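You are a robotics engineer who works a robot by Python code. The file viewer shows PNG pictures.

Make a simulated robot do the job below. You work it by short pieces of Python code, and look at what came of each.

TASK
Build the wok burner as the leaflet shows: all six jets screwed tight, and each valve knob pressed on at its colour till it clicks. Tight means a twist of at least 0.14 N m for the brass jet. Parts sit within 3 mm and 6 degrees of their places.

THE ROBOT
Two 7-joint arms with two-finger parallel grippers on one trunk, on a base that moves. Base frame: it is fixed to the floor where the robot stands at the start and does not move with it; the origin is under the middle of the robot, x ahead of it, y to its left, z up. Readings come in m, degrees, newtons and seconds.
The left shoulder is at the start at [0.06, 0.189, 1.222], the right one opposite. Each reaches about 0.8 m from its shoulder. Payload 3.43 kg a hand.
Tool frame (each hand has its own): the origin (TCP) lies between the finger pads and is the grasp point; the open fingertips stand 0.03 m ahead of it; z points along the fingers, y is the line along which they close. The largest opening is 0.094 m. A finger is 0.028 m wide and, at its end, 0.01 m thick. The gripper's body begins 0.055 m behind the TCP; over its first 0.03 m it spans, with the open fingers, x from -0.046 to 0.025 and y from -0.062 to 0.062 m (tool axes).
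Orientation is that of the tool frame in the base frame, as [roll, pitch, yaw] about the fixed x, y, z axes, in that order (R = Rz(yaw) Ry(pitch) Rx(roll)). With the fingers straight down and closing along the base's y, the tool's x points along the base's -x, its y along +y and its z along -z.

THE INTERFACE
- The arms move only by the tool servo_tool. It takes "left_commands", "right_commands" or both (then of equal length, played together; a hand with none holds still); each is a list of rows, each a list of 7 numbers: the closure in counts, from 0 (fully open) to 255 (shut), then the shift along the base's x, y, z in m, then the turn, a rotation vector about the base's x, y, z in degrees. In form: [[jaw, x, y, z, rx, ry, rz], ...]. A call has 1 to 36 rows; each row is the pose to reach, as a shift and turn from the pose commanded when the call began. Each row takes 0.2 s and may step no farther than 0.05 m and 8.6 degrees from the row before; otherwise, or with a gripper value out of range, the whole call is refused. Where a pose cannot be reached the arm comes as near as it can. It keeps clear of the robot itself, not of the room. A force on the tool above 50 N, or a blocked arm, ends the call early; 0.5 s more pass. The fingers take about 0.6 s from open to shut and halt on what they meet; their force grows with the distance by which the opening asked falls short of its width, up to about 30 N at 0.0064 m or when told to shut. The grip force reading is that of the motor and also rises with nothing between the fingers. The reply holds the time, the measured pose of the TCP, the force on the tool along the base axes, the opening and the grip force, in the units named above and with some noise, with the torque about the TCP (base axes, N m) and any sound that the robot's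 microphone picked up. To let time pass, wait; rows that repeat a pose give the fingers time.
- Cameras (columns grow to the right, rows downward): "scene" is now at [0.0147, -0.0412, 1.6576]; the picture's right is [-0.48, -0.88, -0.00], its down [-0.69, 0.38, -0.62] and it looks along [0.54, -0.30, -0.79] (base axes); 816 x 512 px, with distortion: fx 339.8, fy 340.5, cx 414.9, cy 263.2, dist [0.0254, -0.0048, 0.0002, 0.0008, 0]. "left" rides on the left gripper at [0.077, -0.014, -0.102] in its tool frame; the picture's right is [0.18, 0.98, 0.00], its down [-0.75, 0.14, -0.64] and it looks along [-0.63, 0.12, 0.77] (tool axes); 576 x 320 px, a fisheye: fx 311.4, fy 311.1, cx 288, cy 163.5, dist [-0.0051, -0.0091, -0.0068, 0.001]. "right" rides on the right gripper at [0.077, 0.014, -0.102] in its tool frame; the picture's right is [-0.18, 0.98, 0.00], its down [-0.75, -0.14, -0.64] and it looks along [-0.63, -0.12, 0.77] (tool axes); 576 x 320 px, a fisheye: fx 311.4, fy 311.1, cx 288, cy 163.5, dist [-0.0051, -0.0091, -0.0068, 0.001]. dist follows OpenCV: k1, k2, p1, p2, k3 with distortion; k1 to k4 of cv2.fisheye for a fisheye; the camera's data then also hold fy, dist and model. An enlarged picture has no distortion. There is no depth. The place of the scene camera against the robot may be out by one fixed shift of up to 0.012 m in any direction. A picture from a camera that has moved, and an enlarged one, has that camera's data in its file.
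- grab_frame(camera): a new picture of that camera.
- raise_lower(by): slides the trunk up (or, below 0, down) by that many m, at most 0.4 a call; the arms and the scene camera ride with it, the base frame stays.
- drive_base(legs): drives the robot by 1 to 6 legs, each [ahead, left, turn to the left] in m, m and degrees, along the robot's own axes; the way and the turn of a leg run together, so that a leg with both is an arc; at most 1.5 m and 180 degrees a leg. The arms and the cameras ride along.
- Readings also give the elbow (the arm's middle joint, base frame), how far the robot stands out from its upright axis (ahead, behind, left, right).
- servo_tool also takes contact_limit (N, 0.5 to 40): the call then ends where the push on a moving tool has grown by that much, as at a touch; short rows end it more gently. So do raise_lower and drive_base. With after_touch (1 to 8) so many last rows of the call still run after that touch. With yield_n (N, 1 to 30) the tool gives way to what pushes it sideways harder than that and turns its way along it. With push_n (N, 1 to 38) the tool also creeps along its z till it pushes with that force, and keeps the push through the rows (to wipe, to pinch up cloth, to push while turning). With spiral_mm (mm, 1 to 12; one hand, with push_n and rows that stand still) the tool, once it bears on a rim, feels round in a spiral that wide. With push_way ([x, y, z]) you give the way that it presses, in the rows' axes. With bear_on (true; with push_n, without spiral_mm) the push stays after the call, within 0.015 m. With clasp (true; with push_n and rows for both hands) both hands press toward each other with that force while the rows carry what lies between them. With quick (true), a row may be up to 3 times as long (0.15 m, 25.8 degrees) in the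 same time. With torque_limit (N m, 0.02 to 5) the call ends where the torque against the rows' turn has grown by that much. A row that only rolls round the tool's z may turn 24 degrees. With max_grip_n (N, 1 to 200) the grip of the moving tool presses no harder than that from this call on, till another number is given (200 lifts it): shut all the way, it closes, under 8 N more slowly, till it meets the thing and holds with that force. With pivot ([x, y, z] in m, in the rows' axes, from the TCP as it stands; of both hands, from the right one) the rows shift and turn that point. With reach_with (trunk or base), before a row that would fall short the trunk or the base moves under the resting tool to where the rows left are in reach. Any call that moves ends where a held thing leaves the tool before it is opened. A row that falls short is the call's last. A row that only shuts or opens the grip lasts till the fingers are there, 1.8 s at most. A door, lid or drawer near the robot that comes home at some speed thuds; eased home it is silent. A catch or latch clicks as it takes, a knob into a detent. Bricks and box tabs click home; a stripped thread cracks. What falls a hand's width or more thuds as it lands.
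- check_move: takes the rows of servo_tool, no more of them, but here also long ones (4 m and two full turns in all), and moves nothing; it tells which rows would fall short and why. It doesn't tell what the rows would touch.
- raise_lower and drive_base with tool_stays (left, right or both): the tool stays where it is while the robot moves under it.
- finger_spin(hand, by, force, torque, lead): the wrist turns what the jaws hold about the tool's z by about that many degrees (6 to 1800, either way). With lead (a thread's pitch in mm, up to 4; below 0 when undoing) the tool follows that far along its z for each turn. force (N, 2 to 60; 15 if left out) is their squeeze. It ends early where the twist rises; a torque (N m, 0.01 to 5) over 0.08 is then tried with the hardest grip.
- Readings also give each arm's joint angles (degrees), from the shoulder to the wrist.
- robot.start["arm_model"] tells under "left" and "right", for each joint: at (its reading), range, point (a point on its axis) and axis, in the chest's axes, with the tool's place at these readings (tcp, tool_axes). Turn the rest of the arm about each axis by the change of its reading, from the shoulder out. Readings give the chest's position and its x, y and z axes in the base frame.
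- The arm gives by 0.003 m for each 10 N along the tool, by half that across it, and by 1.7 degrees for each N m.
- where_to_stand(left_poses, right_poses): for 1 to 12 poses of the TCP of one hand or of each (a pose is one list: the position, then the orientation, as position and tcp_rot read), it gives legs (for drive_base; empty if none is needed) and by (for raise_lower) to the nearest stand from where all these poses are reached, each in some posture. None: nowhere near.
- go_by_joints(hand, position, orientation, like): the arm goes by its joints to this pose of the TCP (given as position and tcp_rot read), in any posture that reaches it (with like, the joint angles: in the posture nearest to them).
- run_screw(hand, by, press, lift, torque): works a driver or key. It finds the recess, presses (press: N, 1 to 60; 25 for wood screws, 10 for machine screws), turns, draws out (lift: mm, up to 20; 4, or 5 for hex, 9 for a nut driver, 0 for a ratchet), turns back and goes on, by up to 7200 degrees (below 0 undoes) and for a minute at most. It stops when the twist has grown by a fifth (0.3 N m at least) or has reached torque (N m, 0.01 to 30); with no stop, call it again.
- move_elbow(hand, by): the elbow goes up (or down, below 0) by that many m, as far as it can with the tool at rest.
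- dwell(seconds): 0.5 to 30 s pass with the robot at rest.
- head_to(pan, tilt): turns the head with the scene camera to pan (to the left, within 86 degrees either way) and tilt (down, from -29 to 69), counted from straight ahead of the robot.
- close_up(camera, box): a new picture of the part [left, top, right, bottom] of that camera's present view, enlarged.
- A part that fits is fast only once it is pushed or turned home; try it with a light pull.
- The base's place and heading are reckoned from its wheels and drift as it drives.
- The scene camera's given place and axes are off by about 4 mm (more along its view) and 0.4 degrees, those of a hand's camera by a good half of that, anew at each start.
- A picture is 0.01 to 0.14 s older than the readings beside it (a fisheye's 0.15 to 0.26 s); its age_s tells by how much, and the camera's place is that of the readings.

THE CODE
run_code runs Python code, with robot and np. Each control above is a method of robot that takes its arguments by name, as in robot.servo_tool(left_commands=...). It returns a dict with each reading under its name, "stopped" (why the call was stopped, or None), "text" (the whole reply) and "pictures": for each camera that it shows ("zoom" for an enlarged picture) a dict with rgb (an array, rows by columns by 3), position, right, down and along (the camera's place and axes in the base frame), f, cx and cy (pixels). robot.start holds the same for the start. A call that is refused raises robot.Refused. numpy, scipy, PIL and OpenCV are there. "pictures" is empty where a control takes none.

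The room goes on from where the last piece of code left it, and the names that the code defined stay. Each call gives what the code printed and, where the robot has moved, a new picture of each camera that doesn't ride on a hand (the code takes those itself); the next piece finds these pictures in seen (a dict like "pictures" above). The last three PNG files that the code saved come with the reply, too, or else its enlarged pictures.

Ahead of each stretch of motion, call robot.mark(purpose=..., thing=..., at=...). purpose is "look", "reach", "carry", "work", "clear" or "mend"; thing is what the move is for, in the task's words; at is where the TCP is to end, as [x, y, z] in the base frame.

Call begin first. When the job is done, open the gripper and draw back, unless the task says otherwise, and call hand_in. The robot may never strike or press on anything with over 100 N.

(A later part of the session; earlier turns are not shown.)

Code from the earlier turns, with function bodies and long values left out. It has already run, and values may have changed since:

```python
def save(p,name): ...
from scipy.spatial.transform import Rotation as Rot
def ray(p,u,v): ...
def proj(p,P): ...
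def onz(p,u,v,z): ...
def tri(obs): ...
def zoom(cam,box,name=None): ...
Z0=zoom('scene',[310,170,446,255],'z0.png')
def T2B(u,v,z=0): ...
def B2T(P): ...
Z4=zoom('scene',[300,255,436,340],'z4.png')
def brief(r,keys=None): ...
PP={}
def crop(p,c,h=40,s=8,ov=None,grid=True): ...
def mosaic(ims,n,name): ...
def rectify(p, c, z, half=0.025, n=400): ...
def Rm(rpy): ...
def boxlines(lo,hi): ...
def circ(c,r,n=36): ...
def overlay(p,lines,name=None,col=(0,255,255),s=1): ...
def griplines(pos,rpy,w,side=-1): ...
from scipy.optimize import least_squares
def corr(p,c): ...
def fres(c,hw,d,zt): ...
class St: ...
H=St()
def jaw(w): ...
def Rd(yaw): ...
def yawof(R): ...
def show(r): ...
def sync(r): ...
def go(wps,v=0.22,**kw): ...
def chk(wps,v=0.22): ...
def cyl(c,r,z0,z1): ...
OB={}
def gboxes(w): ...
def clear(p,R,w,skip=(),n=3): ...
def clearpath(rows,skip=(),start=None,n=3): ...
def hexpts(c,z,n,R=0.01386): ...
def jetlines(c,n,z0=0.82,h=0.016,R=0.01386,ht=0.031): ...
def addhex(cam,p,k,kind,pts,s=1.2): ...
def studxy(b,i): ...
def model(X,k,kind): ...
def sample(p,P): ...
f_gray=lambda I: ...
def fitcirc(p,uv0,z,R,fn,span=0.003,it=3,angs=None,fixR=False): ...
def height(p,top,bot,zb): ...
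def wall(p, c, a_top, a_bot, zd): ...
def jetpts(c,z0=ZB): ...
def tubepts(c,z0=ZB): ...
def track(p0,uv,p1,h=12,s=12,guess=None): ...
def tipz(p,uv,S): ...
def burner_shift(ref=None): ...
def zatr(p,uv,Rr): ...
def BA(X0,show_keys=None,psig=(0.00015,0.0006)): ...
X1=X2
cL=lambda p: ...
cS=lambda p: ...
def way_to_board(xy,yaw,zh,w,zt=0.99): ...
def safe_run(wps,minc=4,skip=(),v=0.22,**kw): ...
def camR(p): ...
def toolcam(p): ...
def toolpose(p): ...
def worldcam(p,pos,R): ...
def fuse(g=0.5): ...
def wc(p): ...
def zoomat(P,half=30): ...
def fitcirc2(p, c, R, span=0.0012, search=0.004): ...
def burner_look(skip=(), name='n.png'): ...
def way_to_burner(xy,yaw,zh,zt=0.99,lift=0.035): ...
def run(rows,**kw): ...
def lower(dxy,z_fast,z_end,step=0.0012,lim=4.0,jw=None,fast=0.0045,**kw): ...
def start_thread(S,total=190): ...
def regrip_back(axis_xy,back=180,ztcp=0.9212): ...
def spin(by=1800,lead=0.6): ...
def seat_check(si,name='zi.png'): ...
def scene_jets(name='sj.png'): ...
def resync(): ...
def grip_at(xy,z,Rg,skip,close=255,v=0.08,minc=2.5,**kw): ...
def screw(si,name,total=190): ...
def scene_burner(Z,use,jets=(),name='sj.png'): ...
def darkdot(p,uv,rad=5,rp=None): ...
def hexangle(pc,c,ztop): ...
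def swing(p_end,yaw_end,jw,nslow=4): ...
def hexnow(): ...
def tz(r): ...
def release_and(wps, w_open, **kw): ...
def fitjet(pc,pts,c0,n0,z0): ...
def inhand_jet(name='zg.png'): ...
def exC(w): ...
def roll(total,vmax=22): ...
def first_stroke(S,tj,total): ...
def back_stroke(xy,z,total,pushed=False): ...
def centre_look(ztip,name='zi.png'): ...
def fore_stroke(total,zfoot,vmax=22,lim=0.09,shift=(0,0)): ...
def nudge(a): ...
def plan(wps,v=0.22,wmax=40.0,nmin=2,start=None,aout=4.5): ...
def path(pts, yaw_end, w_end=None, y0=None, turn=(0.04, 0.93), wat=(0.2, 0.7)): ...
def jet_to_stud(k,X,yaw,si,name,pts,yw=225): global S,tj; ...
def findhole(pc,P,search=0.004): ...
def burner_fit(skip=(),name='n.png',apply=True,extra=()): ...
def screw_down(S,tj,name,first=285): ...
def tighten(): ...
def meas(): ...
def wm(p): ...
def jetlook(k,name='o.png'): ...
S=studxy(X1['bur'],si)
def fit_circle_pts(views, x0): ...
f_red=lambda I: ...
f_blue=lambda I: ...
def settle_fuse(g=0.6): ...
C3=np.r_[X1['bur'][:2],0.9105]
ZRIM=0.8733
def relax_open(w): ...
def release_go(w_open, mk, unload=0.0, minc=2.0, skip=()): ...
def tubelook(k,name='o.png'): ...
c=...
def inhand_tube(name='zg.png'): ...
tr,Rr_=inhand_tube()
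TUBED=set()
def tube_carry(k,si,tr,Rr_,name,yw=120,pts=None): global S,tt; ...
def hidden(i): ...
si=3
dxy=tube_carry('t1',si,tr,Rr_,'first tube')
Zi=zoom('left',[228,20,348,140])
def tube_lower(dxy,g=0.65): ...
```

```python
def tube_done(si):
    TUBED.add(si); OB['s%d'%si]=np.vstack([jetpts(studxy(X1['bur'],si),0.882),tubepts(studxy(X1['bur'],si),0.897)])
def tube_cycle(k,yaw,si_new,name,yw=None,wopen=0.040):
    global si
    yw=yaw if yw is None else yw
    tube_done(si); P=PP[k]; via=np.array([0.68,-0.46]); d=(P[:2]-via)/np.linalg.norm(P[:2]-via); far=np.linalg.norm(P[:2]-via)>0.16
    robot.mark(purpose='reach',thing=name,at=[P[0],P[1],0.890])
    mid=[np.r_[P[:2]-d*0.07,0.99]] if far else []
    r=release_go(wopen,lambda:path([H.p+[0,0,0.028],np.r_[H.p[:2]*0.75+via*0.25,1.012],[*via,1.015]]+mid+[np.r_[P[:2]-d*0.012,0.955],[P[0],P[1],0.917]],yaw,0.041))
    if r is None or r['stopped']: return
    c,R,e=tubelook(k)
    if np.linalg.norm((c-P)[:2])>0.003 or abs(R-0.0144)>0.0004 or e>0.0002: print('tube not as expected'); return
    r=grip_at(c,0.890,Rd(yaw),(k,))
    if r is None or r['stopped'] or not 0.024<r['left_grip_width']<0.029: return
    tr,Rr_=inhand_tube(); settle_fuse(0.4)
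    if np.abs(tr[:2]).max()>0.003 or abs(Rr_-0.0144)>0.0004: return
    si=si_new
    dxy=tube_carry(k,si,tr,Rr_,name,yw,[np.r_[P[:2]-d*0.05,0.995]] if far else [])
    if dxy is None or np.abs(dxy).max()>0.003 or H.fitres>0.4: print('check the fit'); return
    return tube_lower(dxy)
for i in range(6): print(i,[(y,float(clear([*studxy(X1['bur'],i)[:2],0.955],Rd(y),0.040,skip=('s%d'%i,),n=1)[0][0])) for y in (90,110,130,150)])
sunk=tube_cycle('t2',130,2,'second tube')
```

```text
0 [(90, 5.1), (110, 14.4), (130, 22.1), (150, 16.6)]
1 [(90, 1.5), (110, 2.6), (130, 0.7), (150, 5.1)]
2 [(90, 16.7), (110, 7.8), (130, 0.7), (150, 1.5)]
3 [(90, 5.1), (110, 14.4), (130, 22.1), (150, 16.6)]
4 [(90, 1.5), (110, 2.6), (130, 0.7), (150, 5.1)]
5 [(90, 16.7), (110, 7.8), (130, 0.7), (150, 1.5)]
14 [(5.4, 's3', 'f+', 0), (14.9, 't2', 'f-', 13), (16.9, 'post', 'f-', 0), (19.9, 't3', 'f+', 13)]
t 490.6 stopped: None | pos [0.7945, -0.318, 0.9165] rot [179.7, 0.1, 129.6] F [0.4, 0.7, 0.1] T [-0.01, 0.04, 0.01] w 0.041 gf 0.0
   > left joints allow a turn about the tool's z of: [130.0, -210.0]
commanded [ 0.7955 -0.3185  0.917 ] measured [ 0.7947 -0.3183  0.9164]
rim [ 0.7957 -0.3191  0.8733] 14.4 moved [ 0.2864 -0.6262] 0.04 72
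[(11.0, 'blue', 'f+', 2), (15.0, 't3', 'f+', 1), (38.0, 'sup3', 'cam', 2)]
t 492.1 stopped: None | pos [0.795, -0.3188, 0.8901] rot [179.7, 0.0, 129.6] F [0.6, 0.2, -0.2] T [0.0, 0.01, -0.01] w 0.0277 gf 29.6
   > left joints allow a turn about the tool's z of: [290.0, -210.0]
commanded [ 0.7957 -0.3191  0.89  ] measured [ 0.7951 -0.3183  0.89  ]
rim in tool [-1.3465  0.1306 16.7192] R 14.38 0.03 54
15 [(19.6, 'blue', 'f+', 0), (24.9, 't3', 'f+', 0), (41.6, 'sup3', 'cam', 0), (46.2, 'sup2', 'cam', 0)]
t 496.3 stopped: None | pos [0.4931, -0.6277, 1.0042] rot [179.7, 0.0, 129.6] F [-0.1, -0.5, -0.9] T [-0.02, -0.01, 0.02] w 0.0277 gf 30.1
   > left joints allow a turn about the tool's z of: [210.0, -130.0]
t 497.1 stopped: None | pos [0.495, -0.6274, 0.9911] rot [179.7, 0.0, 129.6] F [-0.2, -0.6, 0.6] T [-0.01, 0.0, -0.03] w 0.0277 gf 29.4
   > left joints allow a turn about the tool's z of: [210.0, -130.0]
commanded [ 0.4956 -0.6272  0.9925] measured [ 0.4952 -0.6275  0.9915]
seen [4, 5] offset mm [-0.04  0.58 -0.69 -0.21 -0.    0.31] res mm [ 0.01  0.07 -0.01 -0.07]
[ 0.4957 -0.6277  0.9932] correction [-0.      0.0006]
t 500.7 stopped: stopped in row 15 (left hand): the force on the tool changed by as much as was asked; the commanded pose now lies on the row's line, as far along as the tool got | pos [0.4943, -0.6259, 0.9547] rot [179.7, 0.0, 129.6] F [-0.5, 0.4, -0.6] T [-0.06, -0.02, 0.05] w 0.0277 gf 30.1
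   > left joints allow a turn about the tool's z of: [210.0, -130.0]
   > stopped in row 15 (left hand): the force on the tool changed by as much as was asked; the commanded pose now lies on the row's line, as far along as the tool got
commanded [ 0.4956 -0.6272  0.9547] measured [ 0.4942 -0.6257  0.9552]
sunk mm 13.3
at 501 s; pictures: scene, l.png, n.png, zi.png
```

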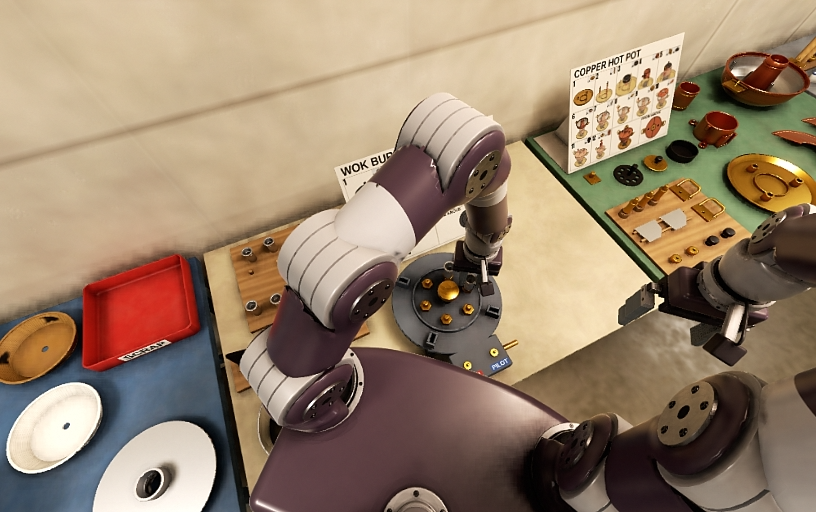

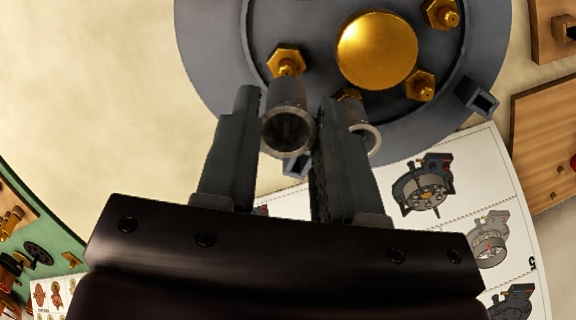

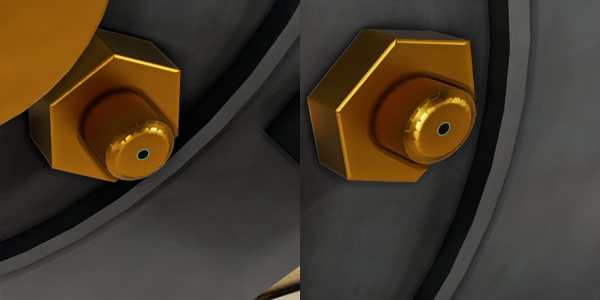

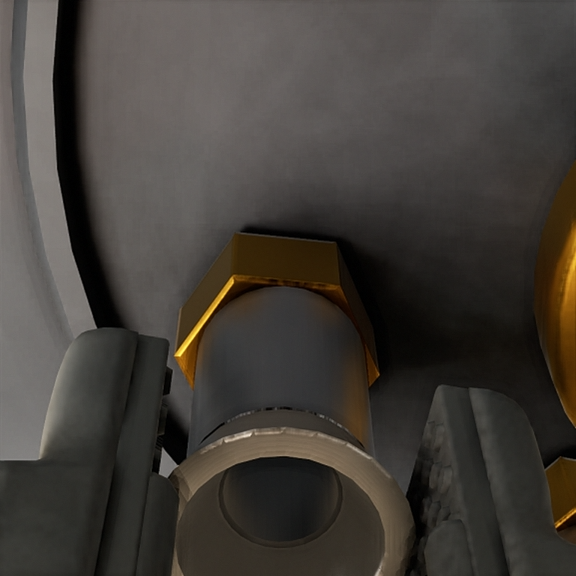

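```python
def tube_carry(k,si,tr,Rr_,name,yw=120,pts=None):
    global tt,S
    ex=(Rr_-0.01436)/0.0144*0.119
    tt=np.array([tr[0]+ex*0.65*0.7,0.0001,tr[2]-ex*0.7+0.0421]); del OB[k]
    S=studxy(X1['bur'],si); S[2]=0.9098; T=S-Rd(yw)@tt; d=np.array([0.68,-0.46])-T[:2]; d/=np.linalg.norm(d)
    robot.mark(purpose='carry',thing=name+' onto its jet',at=[T[0],T[1],T[2]-0.014])
    pts=pts or []
    r=safe_run(path([H.p+[0,0,0.045]]+pts+[[0.68,-0.46,1.035],np.r_[T[:2]+d*0.015,1.028],np.r_[T[:2],T[2]+0.039]],yw),minc=3)
    if r is None or r['stopped']: return None
    r=go([(np.r_[T[:2],T[2]+0.027],H.R,255)],v=0.04)
    save(meas(),'l.png'); d=burner_fit(skip=[i for i in range(6) if i in TUBED or (i!=si and hidden(i))]); dxy=(S-H.R@tt-H.p)[:2]; print(H.p,'correction',dxy)
    return dxy
sunk=tube_cycle('t3',130,4,'third tube',yw=165,wopen=0.035)
```

```text
16 [(1.9, 'post', 'f+', 0), (2.8, 's2', 'f+', 0), (13.2, 's3', 'f+', 0), (14.9, 't3', 'f-', 15)]
NOT RUN
at 501 s; pictures: none, as the robot has not moved
```

```python
sunk=tube_cycle('t3',130,4,'third tube',yw=165,wopen=0.034)
```

```text
16 [(2.2, 'post', 'f+', 0), (2.3, 's2', 'f+', 0), (13.7, 's3', 'f+', 0), (14.9, 't3', 'f-', 15)]
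t 505.6 stopped: None | pos [0.7979, -0.2623, 0.9168] rot [179.9, 0.0, 129.8] F [0.5, 0.6, -0.2] T [0.0, -0.01, 0.01] w 0.0417 gf 0.1
   > left joints allow a turn about the tool's z of: [120.0, -220.0]
commanded [ 0.7967 -0.2623  0.917 ] measured [ 0.7972 -0.2616  0.9165]
rim [ 0.7975 -0.2634  0.8733] 14.45 moved [ 0.7925 -1.121 ] 0.04 72
[(11.5, 't4', 'f+', 1), (33.4, 'sup3', 'cam', 2), (37.8, 'sup4', 'cam', 2)]
t 507.6 stopped: None | pos [0.7971, -0.2638, 0.8897] rot [180.0, 0.3, 129.7] F [-0.4, -0.8, -0.1] T [-0.01, 0.01, -0.02] w 0.0273 gf 29.7
   > left joints allow a turn about the tool's z of: [280.0, -220.0]
commanded [ 0.7975 -0.2634  0.89  ] measured [ 0.7973 -0.2632  0.8896]
rim in tool [-0.2172  0.1533 16.4916] R 14.4 0.03 52
14 [(30.4, 't4', 'f+', 0), (37.4, 'sup3', 'cam', 0), (41.4, 'sup4', 'cam', 0), (50.7, 'post', 'f-', 13)]
t 511.3 stopped: None | pos [0.5704, -0.5607, 1.0078] rot [179.8, -0.1, 164.5] F [-0.1, 0.2, -1.3] T [0.0, -0.03, -0.02] w 0.0272 gf 30.0
   > left joints allow a turn about the tool's z of: [230.0, -110.0]
t 512.2 stopped: None | pos [0.5687, -0.5578, 0.996] rot [179.8, -0.1, 164.5] F [0.1, 0.3, -0.2] T [0.01, 0.02, 0.0] w 0.0272 gf 30.0
   > left joints allow a turn about the tool's z of: [230.0, -110.0]
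commanded [ 0.5698 -0.5596  0.9952] measured [ 0.5687 -0.5578  0.9956]
seen [4, 5] offset mm [ 0.16 -0.72 -1.56  0.03  0.03 -0.14] res mm [-0.07  0.04  0.07 -0.04]
[ 0.5697 -0.5589  0.9967] correction [ 0.0002 -0.0007]
t 516.0 stopped: stopped in row 16 (left hand): the force on the tool changed by as much as was asked; the commanded pose now lies on the row's line, as far along as the tool got | pos [0.5699, -0.5595, 0.9551] rot [179.8, -0.1, 164.5] F [0.0, -0.6, -0.7] T [0.02, 0.02, 0.01] w 0.0272 gf 29.4
   > left joints allow a turn about the tool's z of: [230.0, -110.0]
   > stopped in row 16 (left hand): the force on the tool changed by as much as was asked; the commanded pose now lies on the row's line, as far along as the tool got
commanded [ 0.5698 -0.5596  0.9551] measured [ 0.5704 -0.5585  0.955 ]
sunk mm 13.2
at 516 s; pictures: scene, l.png, n.png, zi.png
```

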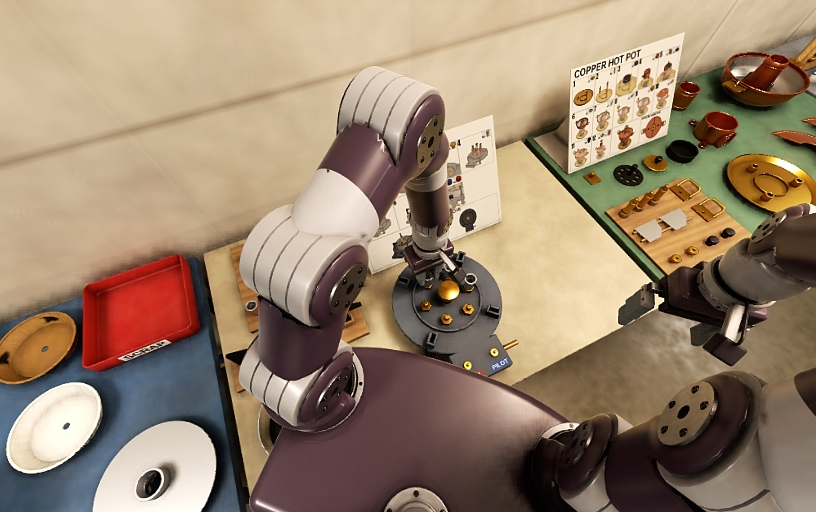

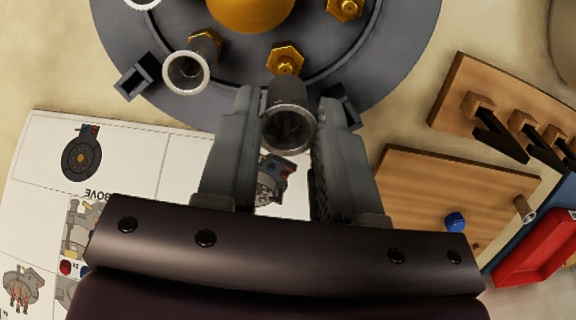

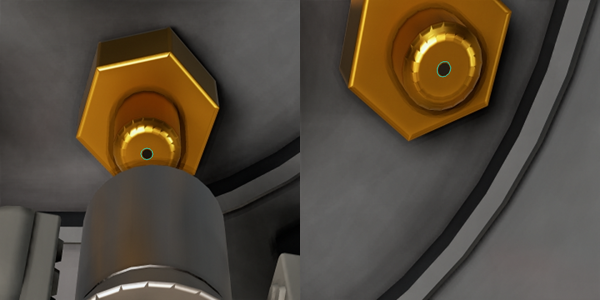

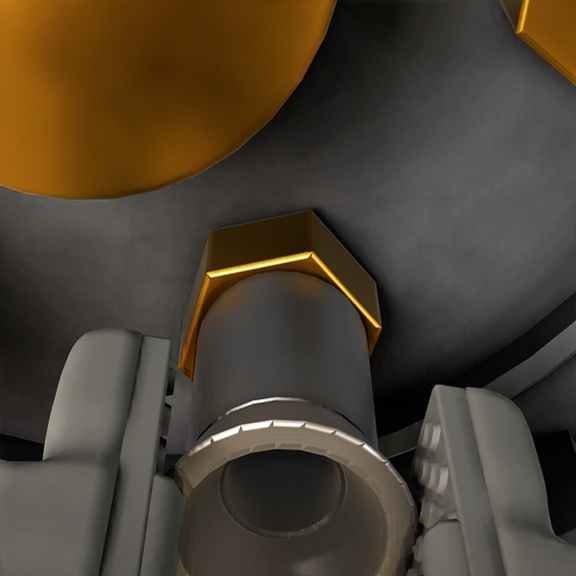

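```python
assert sunk>0.0115
sunk=tube_cycle('t4',165,1,'fourth tube',yw=165,wopen=0.038)
```

```text
14 [(4.3, 's4', 'f+', 0), (12.2, 'post', 'f-', 0), (14.3, 's3', 'f-', 0), (14.9, 't4', 'f-', 13)]
t 520.2 stopped: None | pos [0.819, -0.2061, 0.9178] rot [179.7, 0.0, 164.7] F [-0.6, 0.2, -0.6] T [-0.01, 0.0, 0.0] w 0.0403 gf 0.1
   > left joints allow a turn about the tool's z of: [150.0, -190.0]
commanded [ 0.8205 -0.2084  0.917 ] measured [ 0.8184 -0.2076  0.9185]
rim [ 0.8214 -0.2089  0.8733] 14.45 moved [ 0.942  -0.4718] 0.03 72
[(36.3, 'sup4', 'cam', 2), (36.7, 'sup3', 'cam', 2), (73.2, 'blue', 'f-', 2)]
t 521.7 stopped: None | pos [0.8201, -0.2076, 0.8915] rot [179.7, 0.0, 164.7] F [0.0, 0.0, 0.1] T [-0.02, 0.02, 0.02] w 0.0277 gf 29.5
   > left joints allow a turn about the tool's z of: [150.0, -190.0]
commanded [ 0.8214 -0.2089  0.89  ] measured [ 0.8197 -0.2075  0.891 ]
rim in tool [-0.9996  0.0516 17.2117] R 14.36 0.04 54
18 [(40.2, 'sup4', 'cam', 0), (40.5, 'sup3', 'cam', 0), (48.4, 's2', 'f-', 17), (52.0, 'post', 'f+', 17)]
t 526.4 stopped: None | pos [0.456, -0.5863, 1.007] rot [179.6, -0.1, 164.8] F [0.7, 0.1, -1.3] T [0.0, -0.02, 0.01] w 0.0277 gf 30.2
   > left joints allow a turn about the tool's z of: [250.0, -90.0]
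t 527.3 stopped: None | pos [0.4555, -0.5868, 0.9943] rot [179.6, -0.1, 164.8] F [0.2, -0.7, -0.9] T [0.02, 0.01, 0.01] w 0.0277 gf 30.1
   > left joints allow a turn about the tool's z of: [250.0, -90.0]
commanded [ 0.4559 -0.5855  0.9961] measured [ 0.4559 -0.5861  0.9946]
seen [0, 1, 5] offset mm [-0.01  0.85 -1.1  -0.22  0.18  0.27] res mm [-0.01 -0.04  0.04  0.03 -0.03  0.01]
[ 0.4559 -0.5864  0.9972] correction [-0.      0.0009]
t 531.1 stopped: stopped in row 16 (left hand): the force on the tool changed by as much as was asked; the commanded pose now lies on the row's line, as far along as the tool got | pos [0.456, -0.5838, 0.9553] rot [179.6, -0.1, 164.8] F [-0.4, 0.6, 0.0] T [-0.01, 0.0, 0.03] w 0.0277 gf 30.0
   > left joints allow a turn about the tool's z of: [250.0, -90.0]
   > stopped in row 16 (left hand): the force on the tool changed by as much as was asked; the commanded pose now lies on the row's line, as far along as the tool got
commanded [ 0.4559 -0.5855  0.9553] measured [ 0.4559 -0.5846  0.9558]
sunk mm 13.4
at 531 s; pictures: scene, l.png, n.png, zi.png
```

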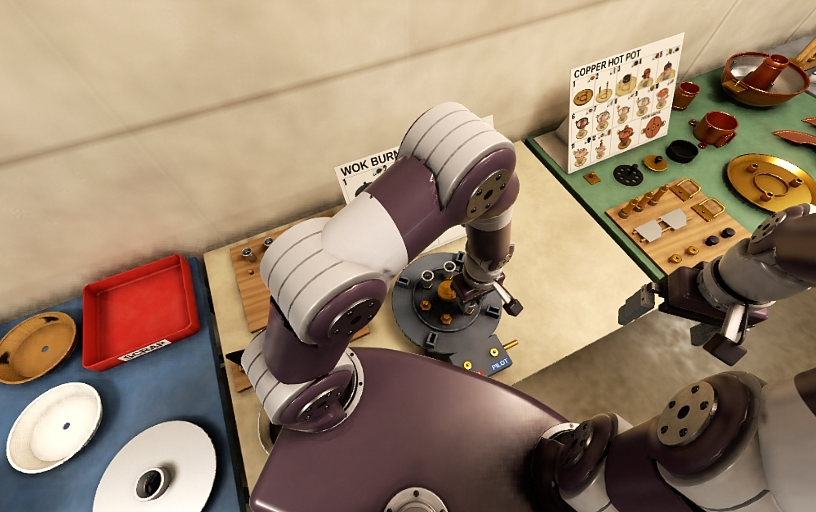

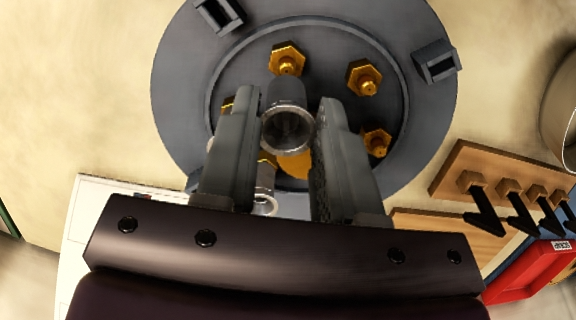

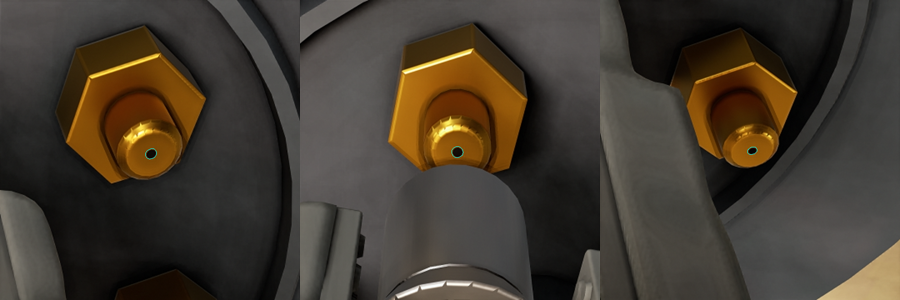

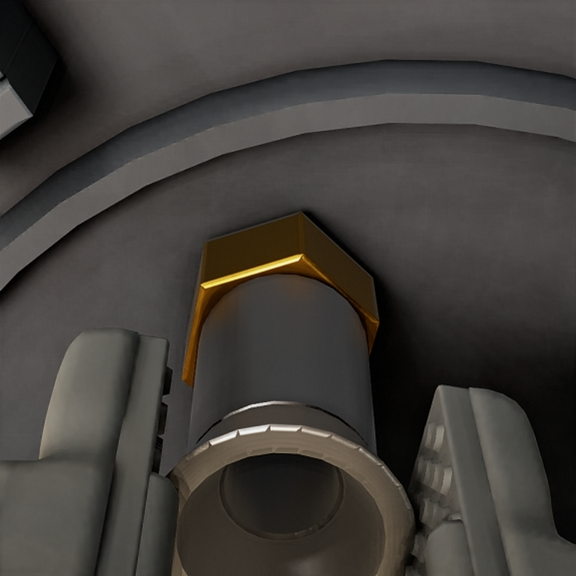

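```python
assert sunk>0.0115
H.R=H.mR.copy()
sunk=tube_cycle('t5',120,5,'fifth tube',yw=100,wopen=0.038)
```

```text
18 [(4.4, 's1', 'f-', 0), (13.2, 'post', 'f+', 0), (14.9, 't5', 'f-', 17), (21.9, 's2', 'f-', 0)]
t 536.2 stopped: None | pos [0.9601, -0.3332, 0.919] rot [-179.5, 0.2, 120.2] F [0.7, -0.2, 0.0] T [0.06, 0.03, -0.02] w 0.0401 gf 0.0
   > left joints allow a turn about the tool's z of: [120.0, -220.0]
commanded [ 0.9595 -0.3342  0.917 ] measured [ 0.96   -0.3334  0.9185]
rim [ 0.9581 -0.3355  0.8733] 14.36 moved [-1.3924 -1.3674] 0.04 72
[(17.1, 'red', 'f-', 2), (19.7, 't6', 'f+', 1), (21.2, 'peg2', 'f-', 2)]
t 537.7 stopped: None | pos [0.9583, -0.3356, 0.8907] rot [-179.5, 0.2, 120.2] F [0.3, 0.4, 1.0] T [0.04, -0.03, 0.03] w 0.0277 gf 30.0
   > left joints allow a turn about the tool's z of: [120.0, -220.0]
commanded [ 0.9581 -0.3355  0.89  ] measured [ 0.959  -0.3357  0.8908]
rim in tool [ 0.5346  0.0682 17.0905] R 14.29 0.03 54
16 [(29.8, 't6', 'f+', 0), (31.8, 'peg2', 'f-', 0), (38.2, 'red', 'f-', 0), (48.0, 's4', 'f+', 15)]
t 542.1 stopped: None | pos [0.5298, -0.5178, 1.0078] rot [-179.7, 0.2, 100.2] F [1.2, -1.1, -0.5] T [0.0, 0.0, -0.01] w 0.0277 gf 30.0
   > left joints allow a turn about the tool's z of: [170.0, -170.0]
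t 543.0 stopped: None | pos [0.5291, -0.5167, 0.9984] rot [-179.7, 0.2, 100.2] F [0.4, 0.9, -0.5] T [0.01, 0.01, 0.02] w 0.0277 gf 30.2
   > left joints allow a turn about the tool's z of: [170.0, -170.0]
commanded [ 0.5303 -0.5174  0.9964] measured [ 0.5299 -0.517   0.9981]
seen [0, 5] offset mm [-0.2  -0.01 -1.52  0.02 -0.1   0.02] res mm [ 0.07  0.01 -0.07 -0.01]
[ 0.5305 -0.5174  0.9979] correction [-0.0002 -0.    ]
t 546.8 stopped: stopped in row 16 (left hand): the force on the tool changed by as much as was asked; the commanded pose now lies on the row's line, as far along as the tool got | pos [0.531, -0.5165, 0.956] rot [-179.7, 0.1, 100.2] F [0.4, 0.6, -0.5] T [-0.01, -0.03, 0.01] w 0.0277 gf 30.4
   > left joints allow a turn about the tool's z of: [170.0, -330.0]
   > stopped in row 16 (left hand): the force on the tool changed by as much as was asked; the commanded pose now lies on the row's line, as far along as the tool got
commanded [ 0.5303 -0.5174  0.956 ] measured [ 0.5307 -0.5162  0.9566]
sunk mm 12.7
at 547 s; pictures: scene, l.png, n.png, zi.png
```

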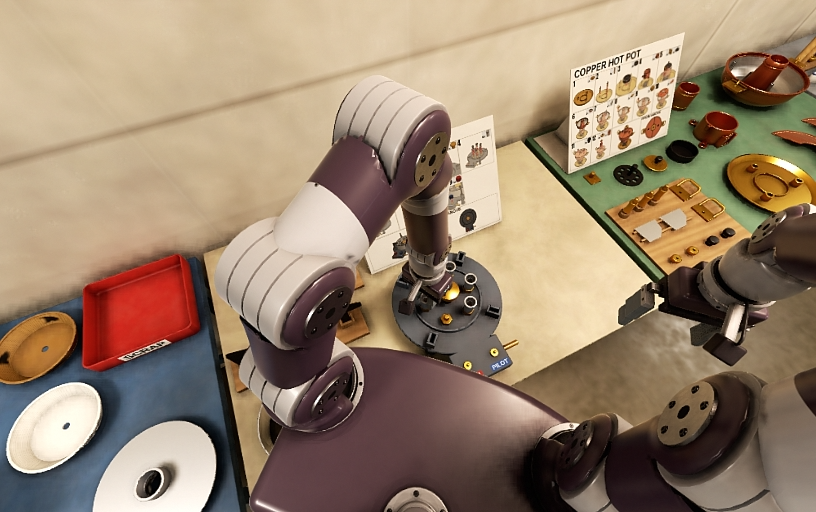

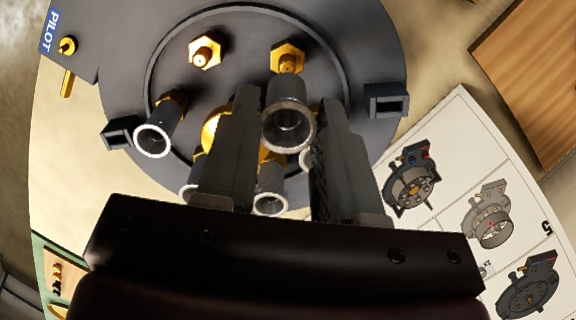

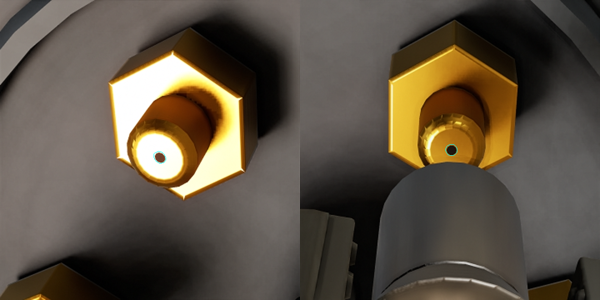

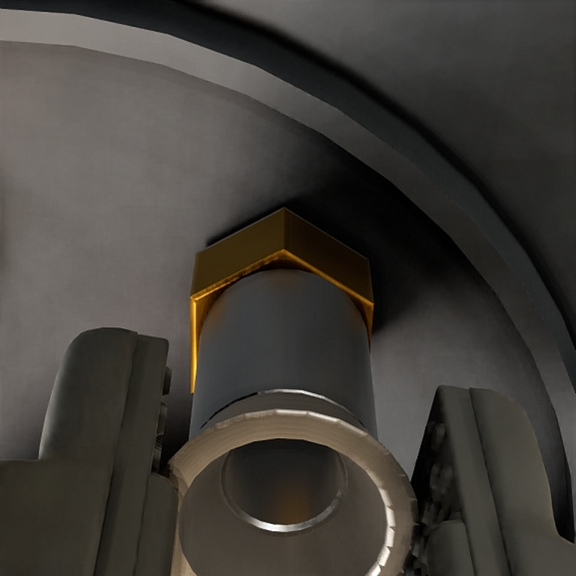

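```python
assert sunk>0.0115
H.R=Rot.from_matrix([H.mR,H.R]).mean().as_matrix()
sunk=tube_cycle('t6',115,0,'sixth tube',yw=130,wopen=0.038)
```

```text
16 [(4.3, 's5', 'f+', 0), (12.5, 'post', 'f-', 0), (14.9, 't6', 'f-', 15), (19.9, 's4', 'f+', 0)]
t 551.4 stopped: None | pos [0.969, -0.276, 0.9165] rot [-179.8, 0.0, 114.6] F [-0.2, 0.2, 0.2] T [-0.01, 0.0, -0.01] w 0.0399 gf 0.1
   > left joints allow a turn about the tool's z of: [110.0, -230.0]
commanded [ 0.9684 -0.275   0.917 ] measured [ 0.969  -0.2756  0.9167]
rim [ 0.9689 -0.2779  0.8733] 14.48 moved [ 0.5391 -2.9195] 0.04 72
[(15.0, 'peg4', 'f+', 2), (24.8, 'peg3', 'f-', 2), (36.6, 'peg2', 'f-', 2)]
t 552.9 stopped: None | pos [0.9695, -0.2786, 0.8887] rot [-179.8, 0.1, 114.9] F [0.5, -1.8, 0.0] T [-0.02, 0.07, 0.03] w 0.0278 gf 29.9
   > left joints allow a turn about the tool's z of: [110.0, -230.0]
commanded [ 0.9689 -0.2779  0.89  ] measured [ 0.97   -0.2785  0.888 ]
rim in tool [ 1.8775  0.2096 15.6916] R 14.47 0.03 54
18 [(25.0, 'peg4', 'f+', 0), (29.1, 'peg3', 'f-', 0), (46.5, 's1', 'f-', 17), (47.4, 's5', 'f+', 17)]
t 557.7 stopped: None | pos [0.4742, -0.5302, 1.0056] rot [-179.8, 0.0, 129.8] F [0.4, 0.0, -1.2] T [0.02, 0.02, 0.01] w 0.0278 gf 30.5
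   > left joints allow a turn about the tool's z of: [210.0, -130.0]
t 558.7 stopped: None | pos [0.4734, -0.5304, 0.9944] rot [-179.8, 0.0, 129.8] F [-0.6, 0.4, -0.9] T [-0.01, -0.06, 0.0] w 0.0278 gf 29.6
   > left joints allow a turn about the tool's z of: [210.0, -130.0]
commanded [ 0.4752 -0.532   0.994 ] measured [ 0.474  -0.5305  0.9946]
seen [0] offset mm [ 0.1  -0.79  0.   -0.   -0.    0.  ] res mm [ 0. -0.]
[ 0.4751 -0.5312  0.994 ] correction [ 0.0001 -0.0008]
t 562.7 stopped: stopped in row 18 (left hand): the force on the tool changed by as much as was asked; the commanded pose now lies on the row's line, as far along as the tool got | pos [0.4749, -0.5312, 0.9534] rot [-179.8, 0.0, 129.8] F [0.4, -0.6, -1.1] T [0.02, 0.04, -0.01] w 0.0278 gf 29.7
   > left joints allow a turn about the tool's z of: [210.0, -130.0]
   > stopped in row 18 (left hand): the force on the tool changed by as much as was asked; the commanded pose now lies on the row's line, as far along as the tool got
commanded [ 0.4752 -0.532   0.9534] measured [ 0.4751 -0.5313  0.9534]
sunk mm 13.6
at 563 s; pictures: scene, l.png, n.png, zi.png
```

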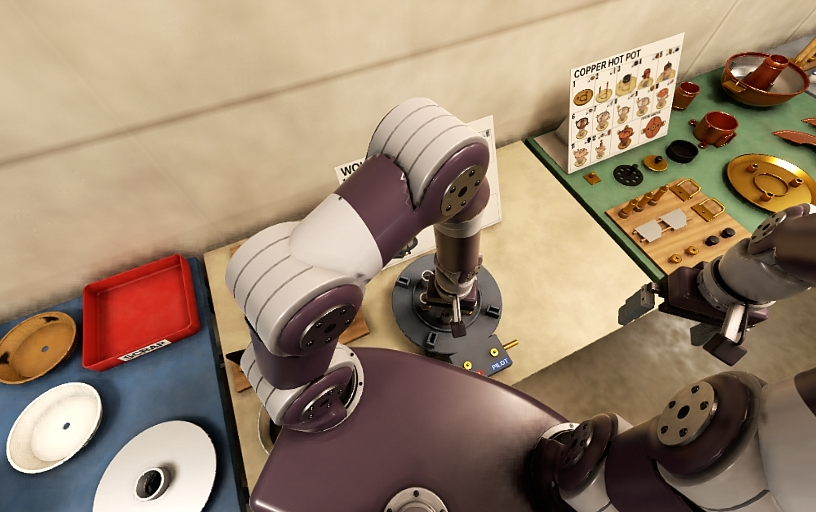

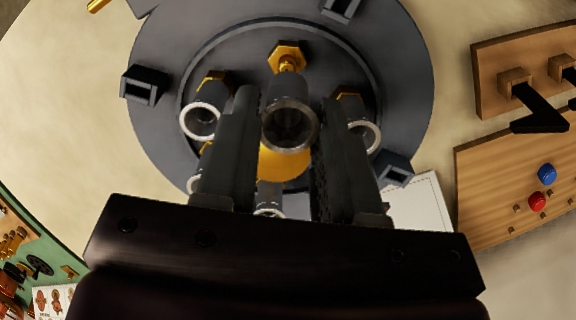

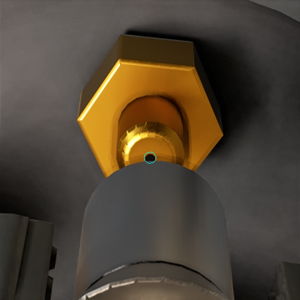

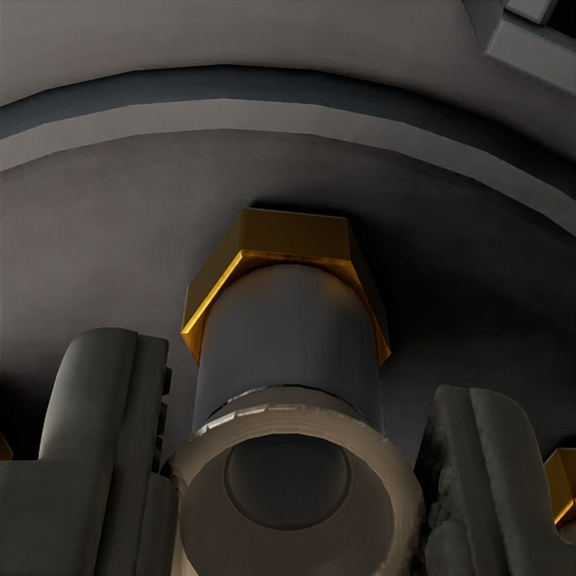

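```python
Z4c=cS(Z4); ZT=0.8200
top=[(195,262),(260,129),(400,79),(540,129),(591,230),(520,364),(385,407),(250,374)]
def rres(x):
    e=[np.linalg.norm(onz(Z4c,*uv,x[2])[:2]-x[:2])-x[3] for uv in top]
    e+=[np.linalg.norm(onz(Z4c,*uv,ZT)[:2]-x[:2])-x[3]-0.001 for uv in [(385,471),(500,443),(280,436)]]
    e+=[np.linalg.norm(onz(Z4c,*uv,ZT)[:2]-x[:2])-x[3]+0.001 for uv in [(410,152),(300,185),(530,187)]]
    return np.array(e)/0.0003
s=least_squares(rres,[0.535,-0.165,0.875,0.087],x_scale=0.001); RING=s.x; print(RING,s.fun.round(1))
overlay(Z4c,[circ(RING[:3],RING[3]),circ([*RING[:2],ZT],RING[3])],'o.png')
for k,uv in [('t1',(532,270)),('t4',(184,318))]: print(k,onz(cS(Z0),*uv,ZRIM)-PP[k])
print(H.last['chest position'],H.last['trunk travel left (down, up)'])
for a in (0,20,40):
    P=RING[:2]+RING[3]*np.array([np.cos(np.radians(a)),np.sin(np.radians(a))])
    print(a,P,robot.where_to_stand(left_poses=[[*P,0.87,180,0,a+90],[*P,1.0,180,0,a+90],[0.63,-0.3,1.03,180,0,100],[0.596,-0.598,1.03,180,0,73],[0.596,-0.598,0.93,180,0,73]])['text'])
```

```text
[ 0.5273 -0.1655  0.8769  0.0888] [-0.8  4.6  1.9 -3.5  5.2  6.6 -3.5  5.  -2.6 -0.1 -6.5 -3.   2.3 -5.6]
t1 [-0.0015  0.0048  0.    ]
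t4 [-0.0012  0.0041  0.    ]
[0.2863, -0.2899, 1.2194] [-0.791, 0.199]
0 [ 0.6161 -0.1655] legs: []
by: 0.1
20 [ 0.6107 -0.1351] legs: []
by: 0.1
40 [ 0.5953 -0.1084] legs: []
by: 0.1
at 563 s; pictures: scene, o.png
```

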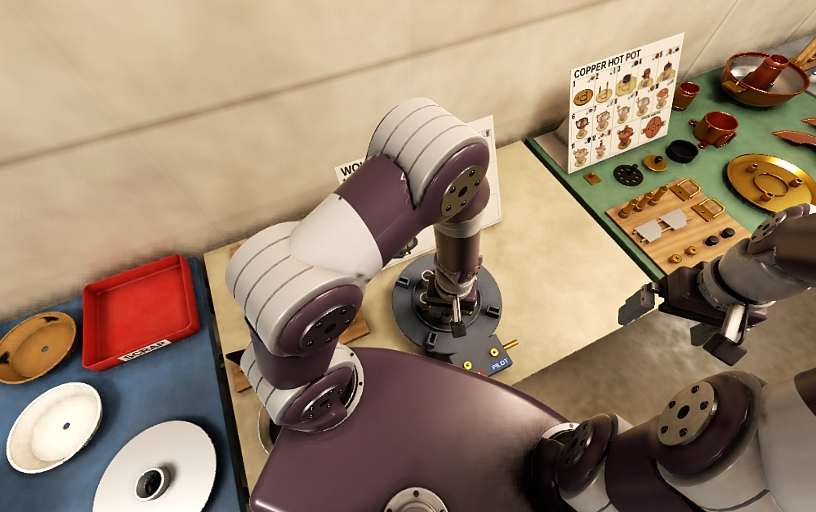

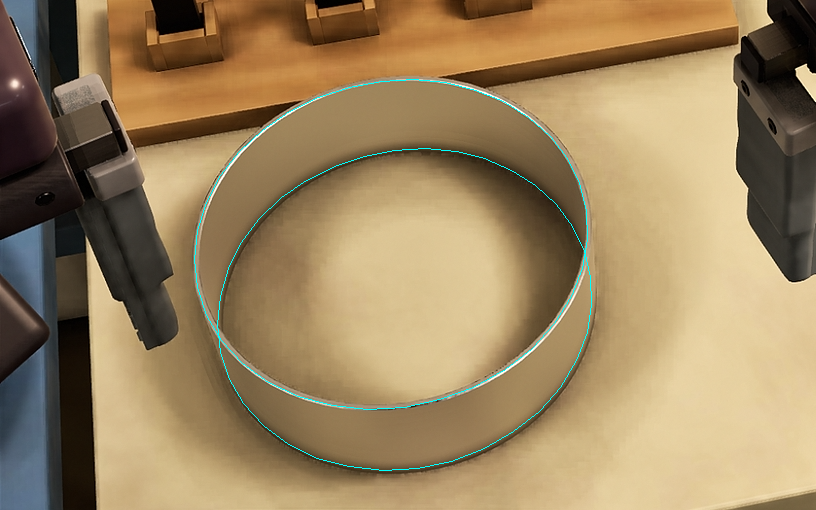

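```python
tube_done(si)
robot.mark(purpose='clear',thing='sixth tube',at=[H.p[0],H.p[1],H.p[2]+0.13])
r=run([[jaw(0.039),0,0,0,0,0,0]])
r=robot.raise_lower(by=0.13); show(r); H.last=r; H.p=H.p+[0,0,0.13]; meas(); settle_fuse(0.6); print(r['chest position'],r['right_position'])
RC=np.array([0.5286,-0.170]); RR=0.0888; ZRT=0.877
OB['ring']=cyl(RC,RR,ZT,ZRT)[:-1]
a=np.radians(38); PR=RC+RR*np.array([np.cos(a),np.sin(a)])
wps=path([[0.56,-0.47,1.075],[0.655,-0.33,1.05],[0.655,-0.20,1.02],[PR[0]+0.008,PR[1]-0.006,0.97],[*PR,0.935]],128,0.030)
rows=plan(wps); print(clearpath(rows)); print(robot.check_move(left_commands=rows.tolist())['text'])
Zb=zoom('scene',[395,250,510,345],'zb.png')
```

```text
t 563.5 stopped: None | pos [0.4752, -0.5311, 0.9531] rot [-179.8, 0.0, 129.8] F [0.5, -0.5, -0.5] T [-0.02, 0.0, 0.03] w 0.0386 gf 0.1
   > left joints allow a turn about the tool's z of: [210.0, -130.0]
t 565.6 stopped: None | pos [0.475, -0.5321, 1.0814] rot [-179.8, 0.0, 129.8] F [0.0, 0.1, 0.3] T [0.01, -0.02, -0.03] w 0.0386 gf 0.1
commanded [ 0.4752 -0.532   1.0834] measured [ 0.4751 -0.5315  1.0817]
[0.2848, -0.2906, 1.3489] [0.1901, -0.692, 1.2831]
[(31.2, 'ring', 'f-', 15), (42.2, 'sup4', 'f+', 11), (45.3, 'sup3', 'f+', 10)]
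left hand would fall short: row 7, 8, 9, 10, 11, 12, 13, 14, 15, 16 (row 7: the arm would meet the robot's body; short by 0.04 m and 0.0 degrees; another posture of the arm reaches the last pose; with reach_with the robot looks for a place from which the rows are in reach)
at 566 s; pictures: scene, zb.png
```

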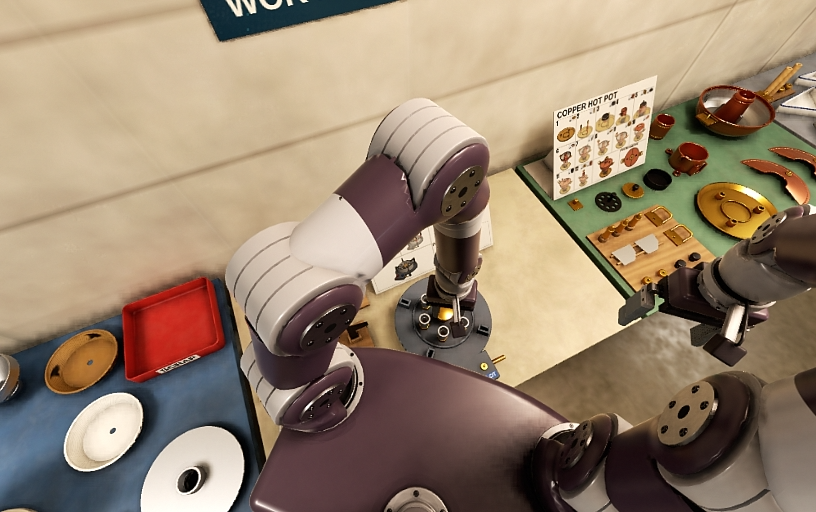

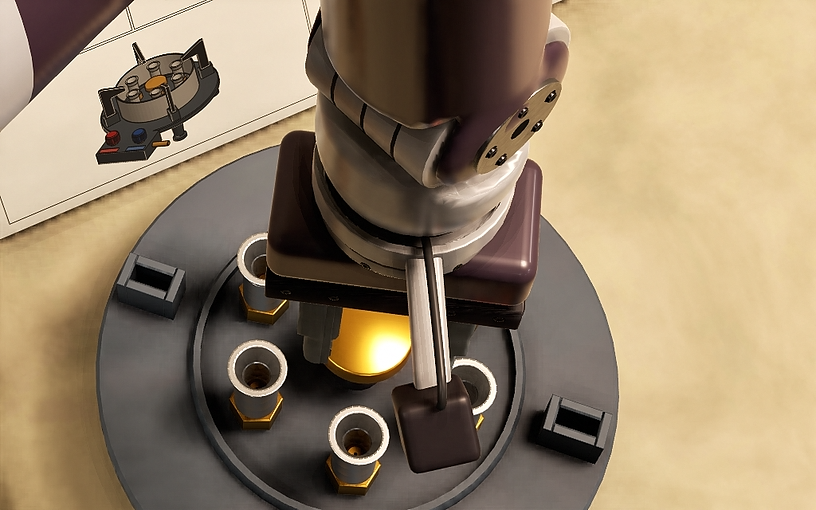

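```python
SH=np.array([0.478,-0.247])
def arc(rad,angs,zs): return [np.r_[SH+rr*np.array([np.cos(np.radians(a)),np.sin(np.radians(a))]),z] for rr,a,z in zip(rad,angs,zs)]
for adeg in (38,55):
  a=np.radians(adeg); PR=RC+RR*np.array([np.cos(a),np.sin(a)])
  for rad in (0.25,0.29):
    wps=path(arc([0.28,rad,rad,0.22],[-60,-25,10,40],[1.06,1.03,1.02,0.99])+[[*PR,0.935]],adeg+90,0.030)
    rows=plan(wps); print(adeg,rad,len(rows),clearpath(rows)); print(robot.check_move(left_commands=rows.tolist())['text'])
```

```text
38 0.25 20 [(30.5, 'sup4', 'f+', 15), (31.2, 'ring', 'f-', 19), (42.9, 'sup3', 'f-', 13)]
every row is in reach
38 0.29 22 [(29.5, 'sup4', 'f+', 17), (31.2, 'ring', 'f-', 21), (51.7, 'sup3', 'f-', 15)]
every row is in reach
55 0.25 20 [(31.2, 'ring', 'f-', 19), (32.1, 'sup4', 'f+', 14), (42.6, 'sup3', 'f-', 13)]
every row is in reach
55 0.29 22 [(30.2, 'sup4', 'f+', 16), (31.2, 'ring', 'f-', 21), (50.9, 'sup3', 'f-', 15)]
every row is in reach
at 566 s; pictures: scene
```

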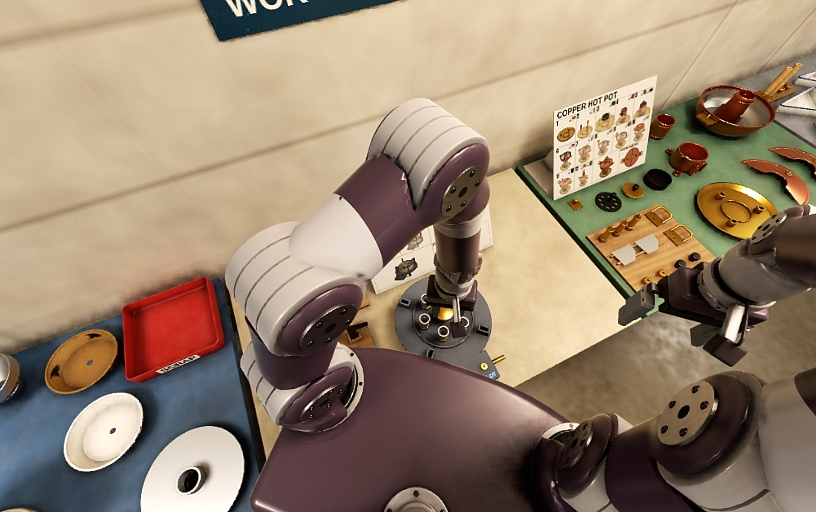

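```python
import inspect
print(OB.keys())
g=robot.grab_frame(camera='scene')
print(g['text'])
ps=g['pictures']['scene']
from PIL import Image
Image.fromarray(ps['rgb']).resize((1632,1024),Image.LANCZOS).save('s_now.png')
```

```text
dict_keys(['leaflet', 'red', 'blue', 'sup1', 'sup2', 'sup3', 'sup4', 'ring', 'peg0', 'peg1', 'peg2', 'peg3', 'peg4', 'post', 'rim', 'sock0', 'sock1', 'sock2', 'sock3', 's4', 's3', 's2', 's1', 's0', 's5'])
taken
at 566 s; pictures: s_now.png
```

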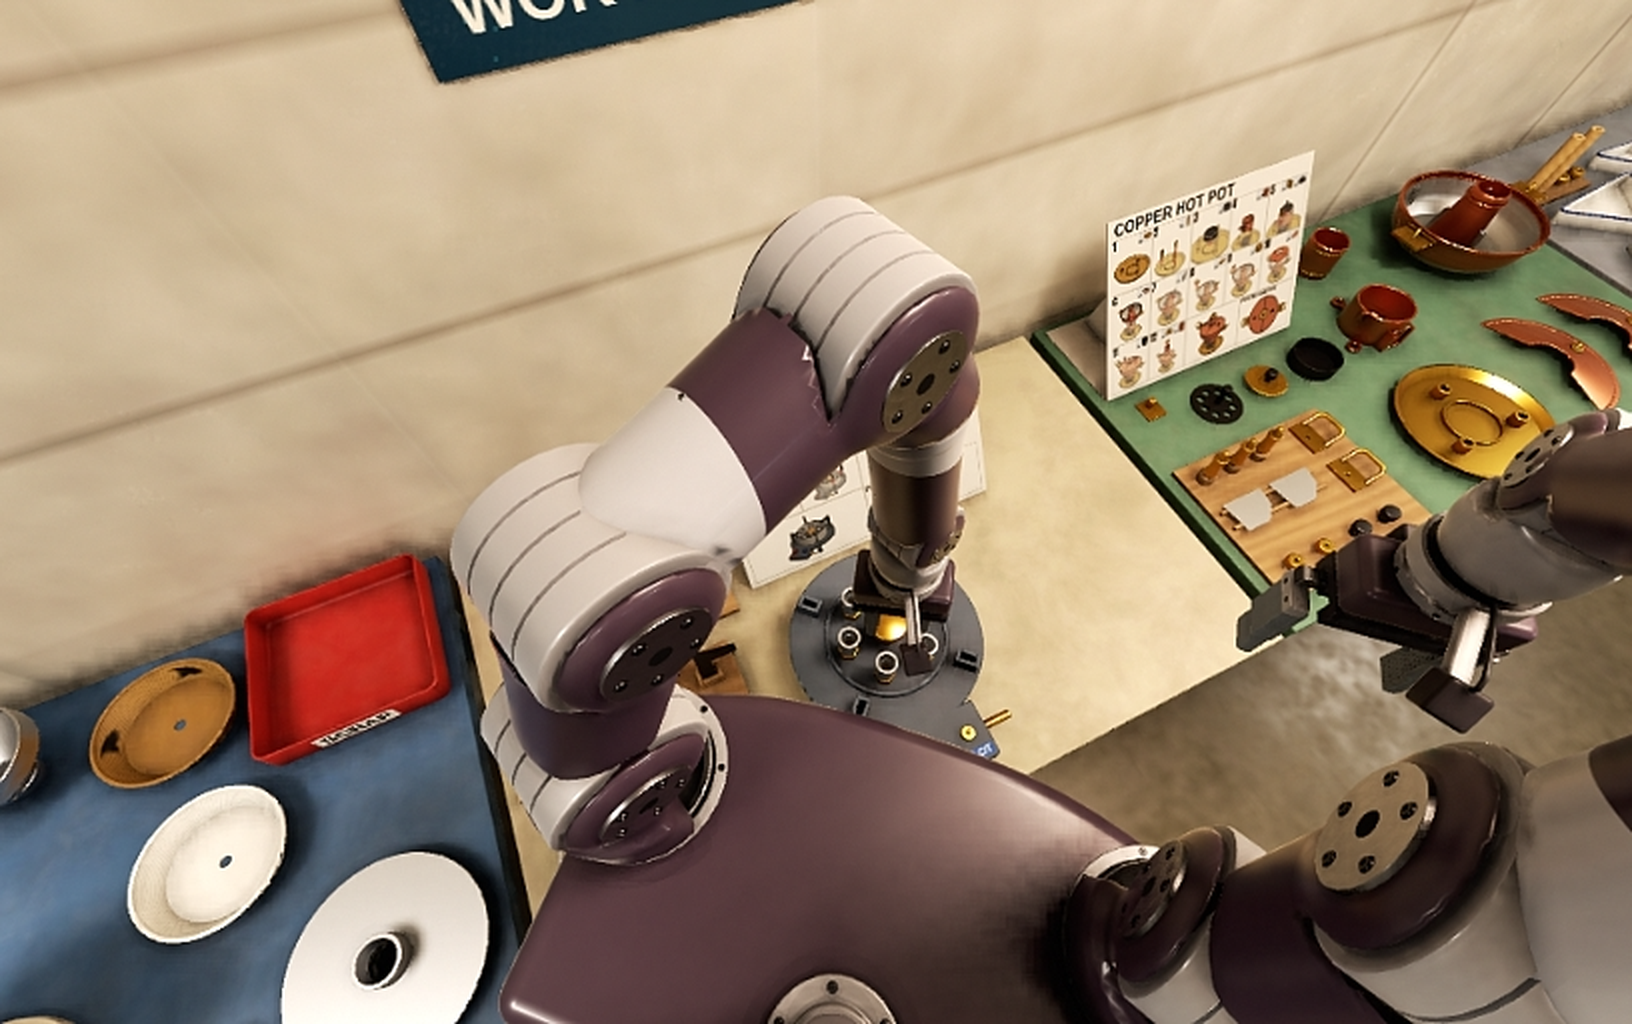

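```python
import os,glob
print(os.getcwd())
fs=sorted(glob.glob('*.png'),key=os.path.getmtime)
print(fs)
g=robot.grab_frame(camera='left'); pl=g['pictures']['left']
Image.fromarray(pl['rgb']).resize((1728,960),Image.LANCZOS).save('l_now.png')
g=robot.grab_frame(camera='right'); pr=g['pictures']['right']
Image.fromarray(pr['rgb']).resize((1728,960),Image.LANCZOS).save('r_now.png')
for k,v in OB.items(): print(k, type(v), getattr(v,'shape',None) if not isinstance(v,(tuple,list)) else v)
```

```text
/workdir/runs/start0
['left.png', 'right.png', 'z.png', 'z0.png', 'z1.png', 'z2.png', 'z3.png', 'z4.png', 'z5.png', 'z6.png', 'z7.png', 'l1.png', 'zl1.png', 'z9.png', 'z10.png', 'z11.png', 'z8.png', 'l2.png', 'zl4.png', 'm.png', 'm2.png', 'g1.png', 'g2.png', 'f.png', 'la.png', 'zl.png', 'zl2.png', 'zl3.png', 'lb.png', 'zm.png', 'zm2.png', 'zm3.png', 'zs2.png', 'b1.png', 'b2.png', 'b3.png', 'lc.png', 'zh.png', 'zs3.png', 'zs4.png', 'ld.png', 'zs5.png', 'zs6.png', 'le.png', 'rr.png', 'zs7.png', 'c.png', 'yg.png', 'zi0.png', 'zs.png', 'parts2.png', 'parts.png', 'sj.png', 'y4.png', 'leaf.png', 'zg.png', 'l.png', 'n.png', 'zi.png', 'o.png', 'zb.png', 's_now.png']
leaflet <class 'numpy.ndarray'> (4960, 3)
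red <class 'numpy.ndarray'> (199, 3)
blue <class 'numpy.ndarray'> (199, 3)
sup1 <class 'numpy.ndarray'> (360, 3)
sup2 <class 'numpy.ndarray'> (360, 3)
sup3 <class 'numpy.ndarray'> (360, 3)
sup4 <class 'numpy.ndarray'> (360, 3)
ring <class 'numpy.ndarray'> (2775, 3)
peg0 <class 'numpy.ndarray'> (49, 3)
peg1 <class 'numpy.ndarray'> (49, 3)
peg2 <class 'numpy.ndarray'> (49, 3)
peg3 <class 'numpy.ndarray'> (49, 3)
peg4 <class 'numpy.ndarray'> (49, 3)
post <class 'numpy.ndarray'> (499, 3)
rim <class 'numpy.ndarray'> (868, 3)
sock0 <class 'numpy.ndarray'> (120, 3)
sock1 <class 'numpy.ndarray'> (120, 3)
sock2 <class 'numpy.ndarray'> (120, 3)
sock3 <class 'numpy.ndarray'> (120, 3)
s4 <class 'numpy.ndarray'> (503, 3)
s3 <class 'numpy.ndarray'> (503, 3)
s2 <class 'numpy.ndarray'> (503, 3)
s1 <class 'numpy.ndarray'> (503, 3)
s0 <class 'numpy.ndarray'> (503, 3)
s5 <class 'numpy.ndarray'> (503, 3)
at 566 s; pictures: l_now.png, r_now.png
```

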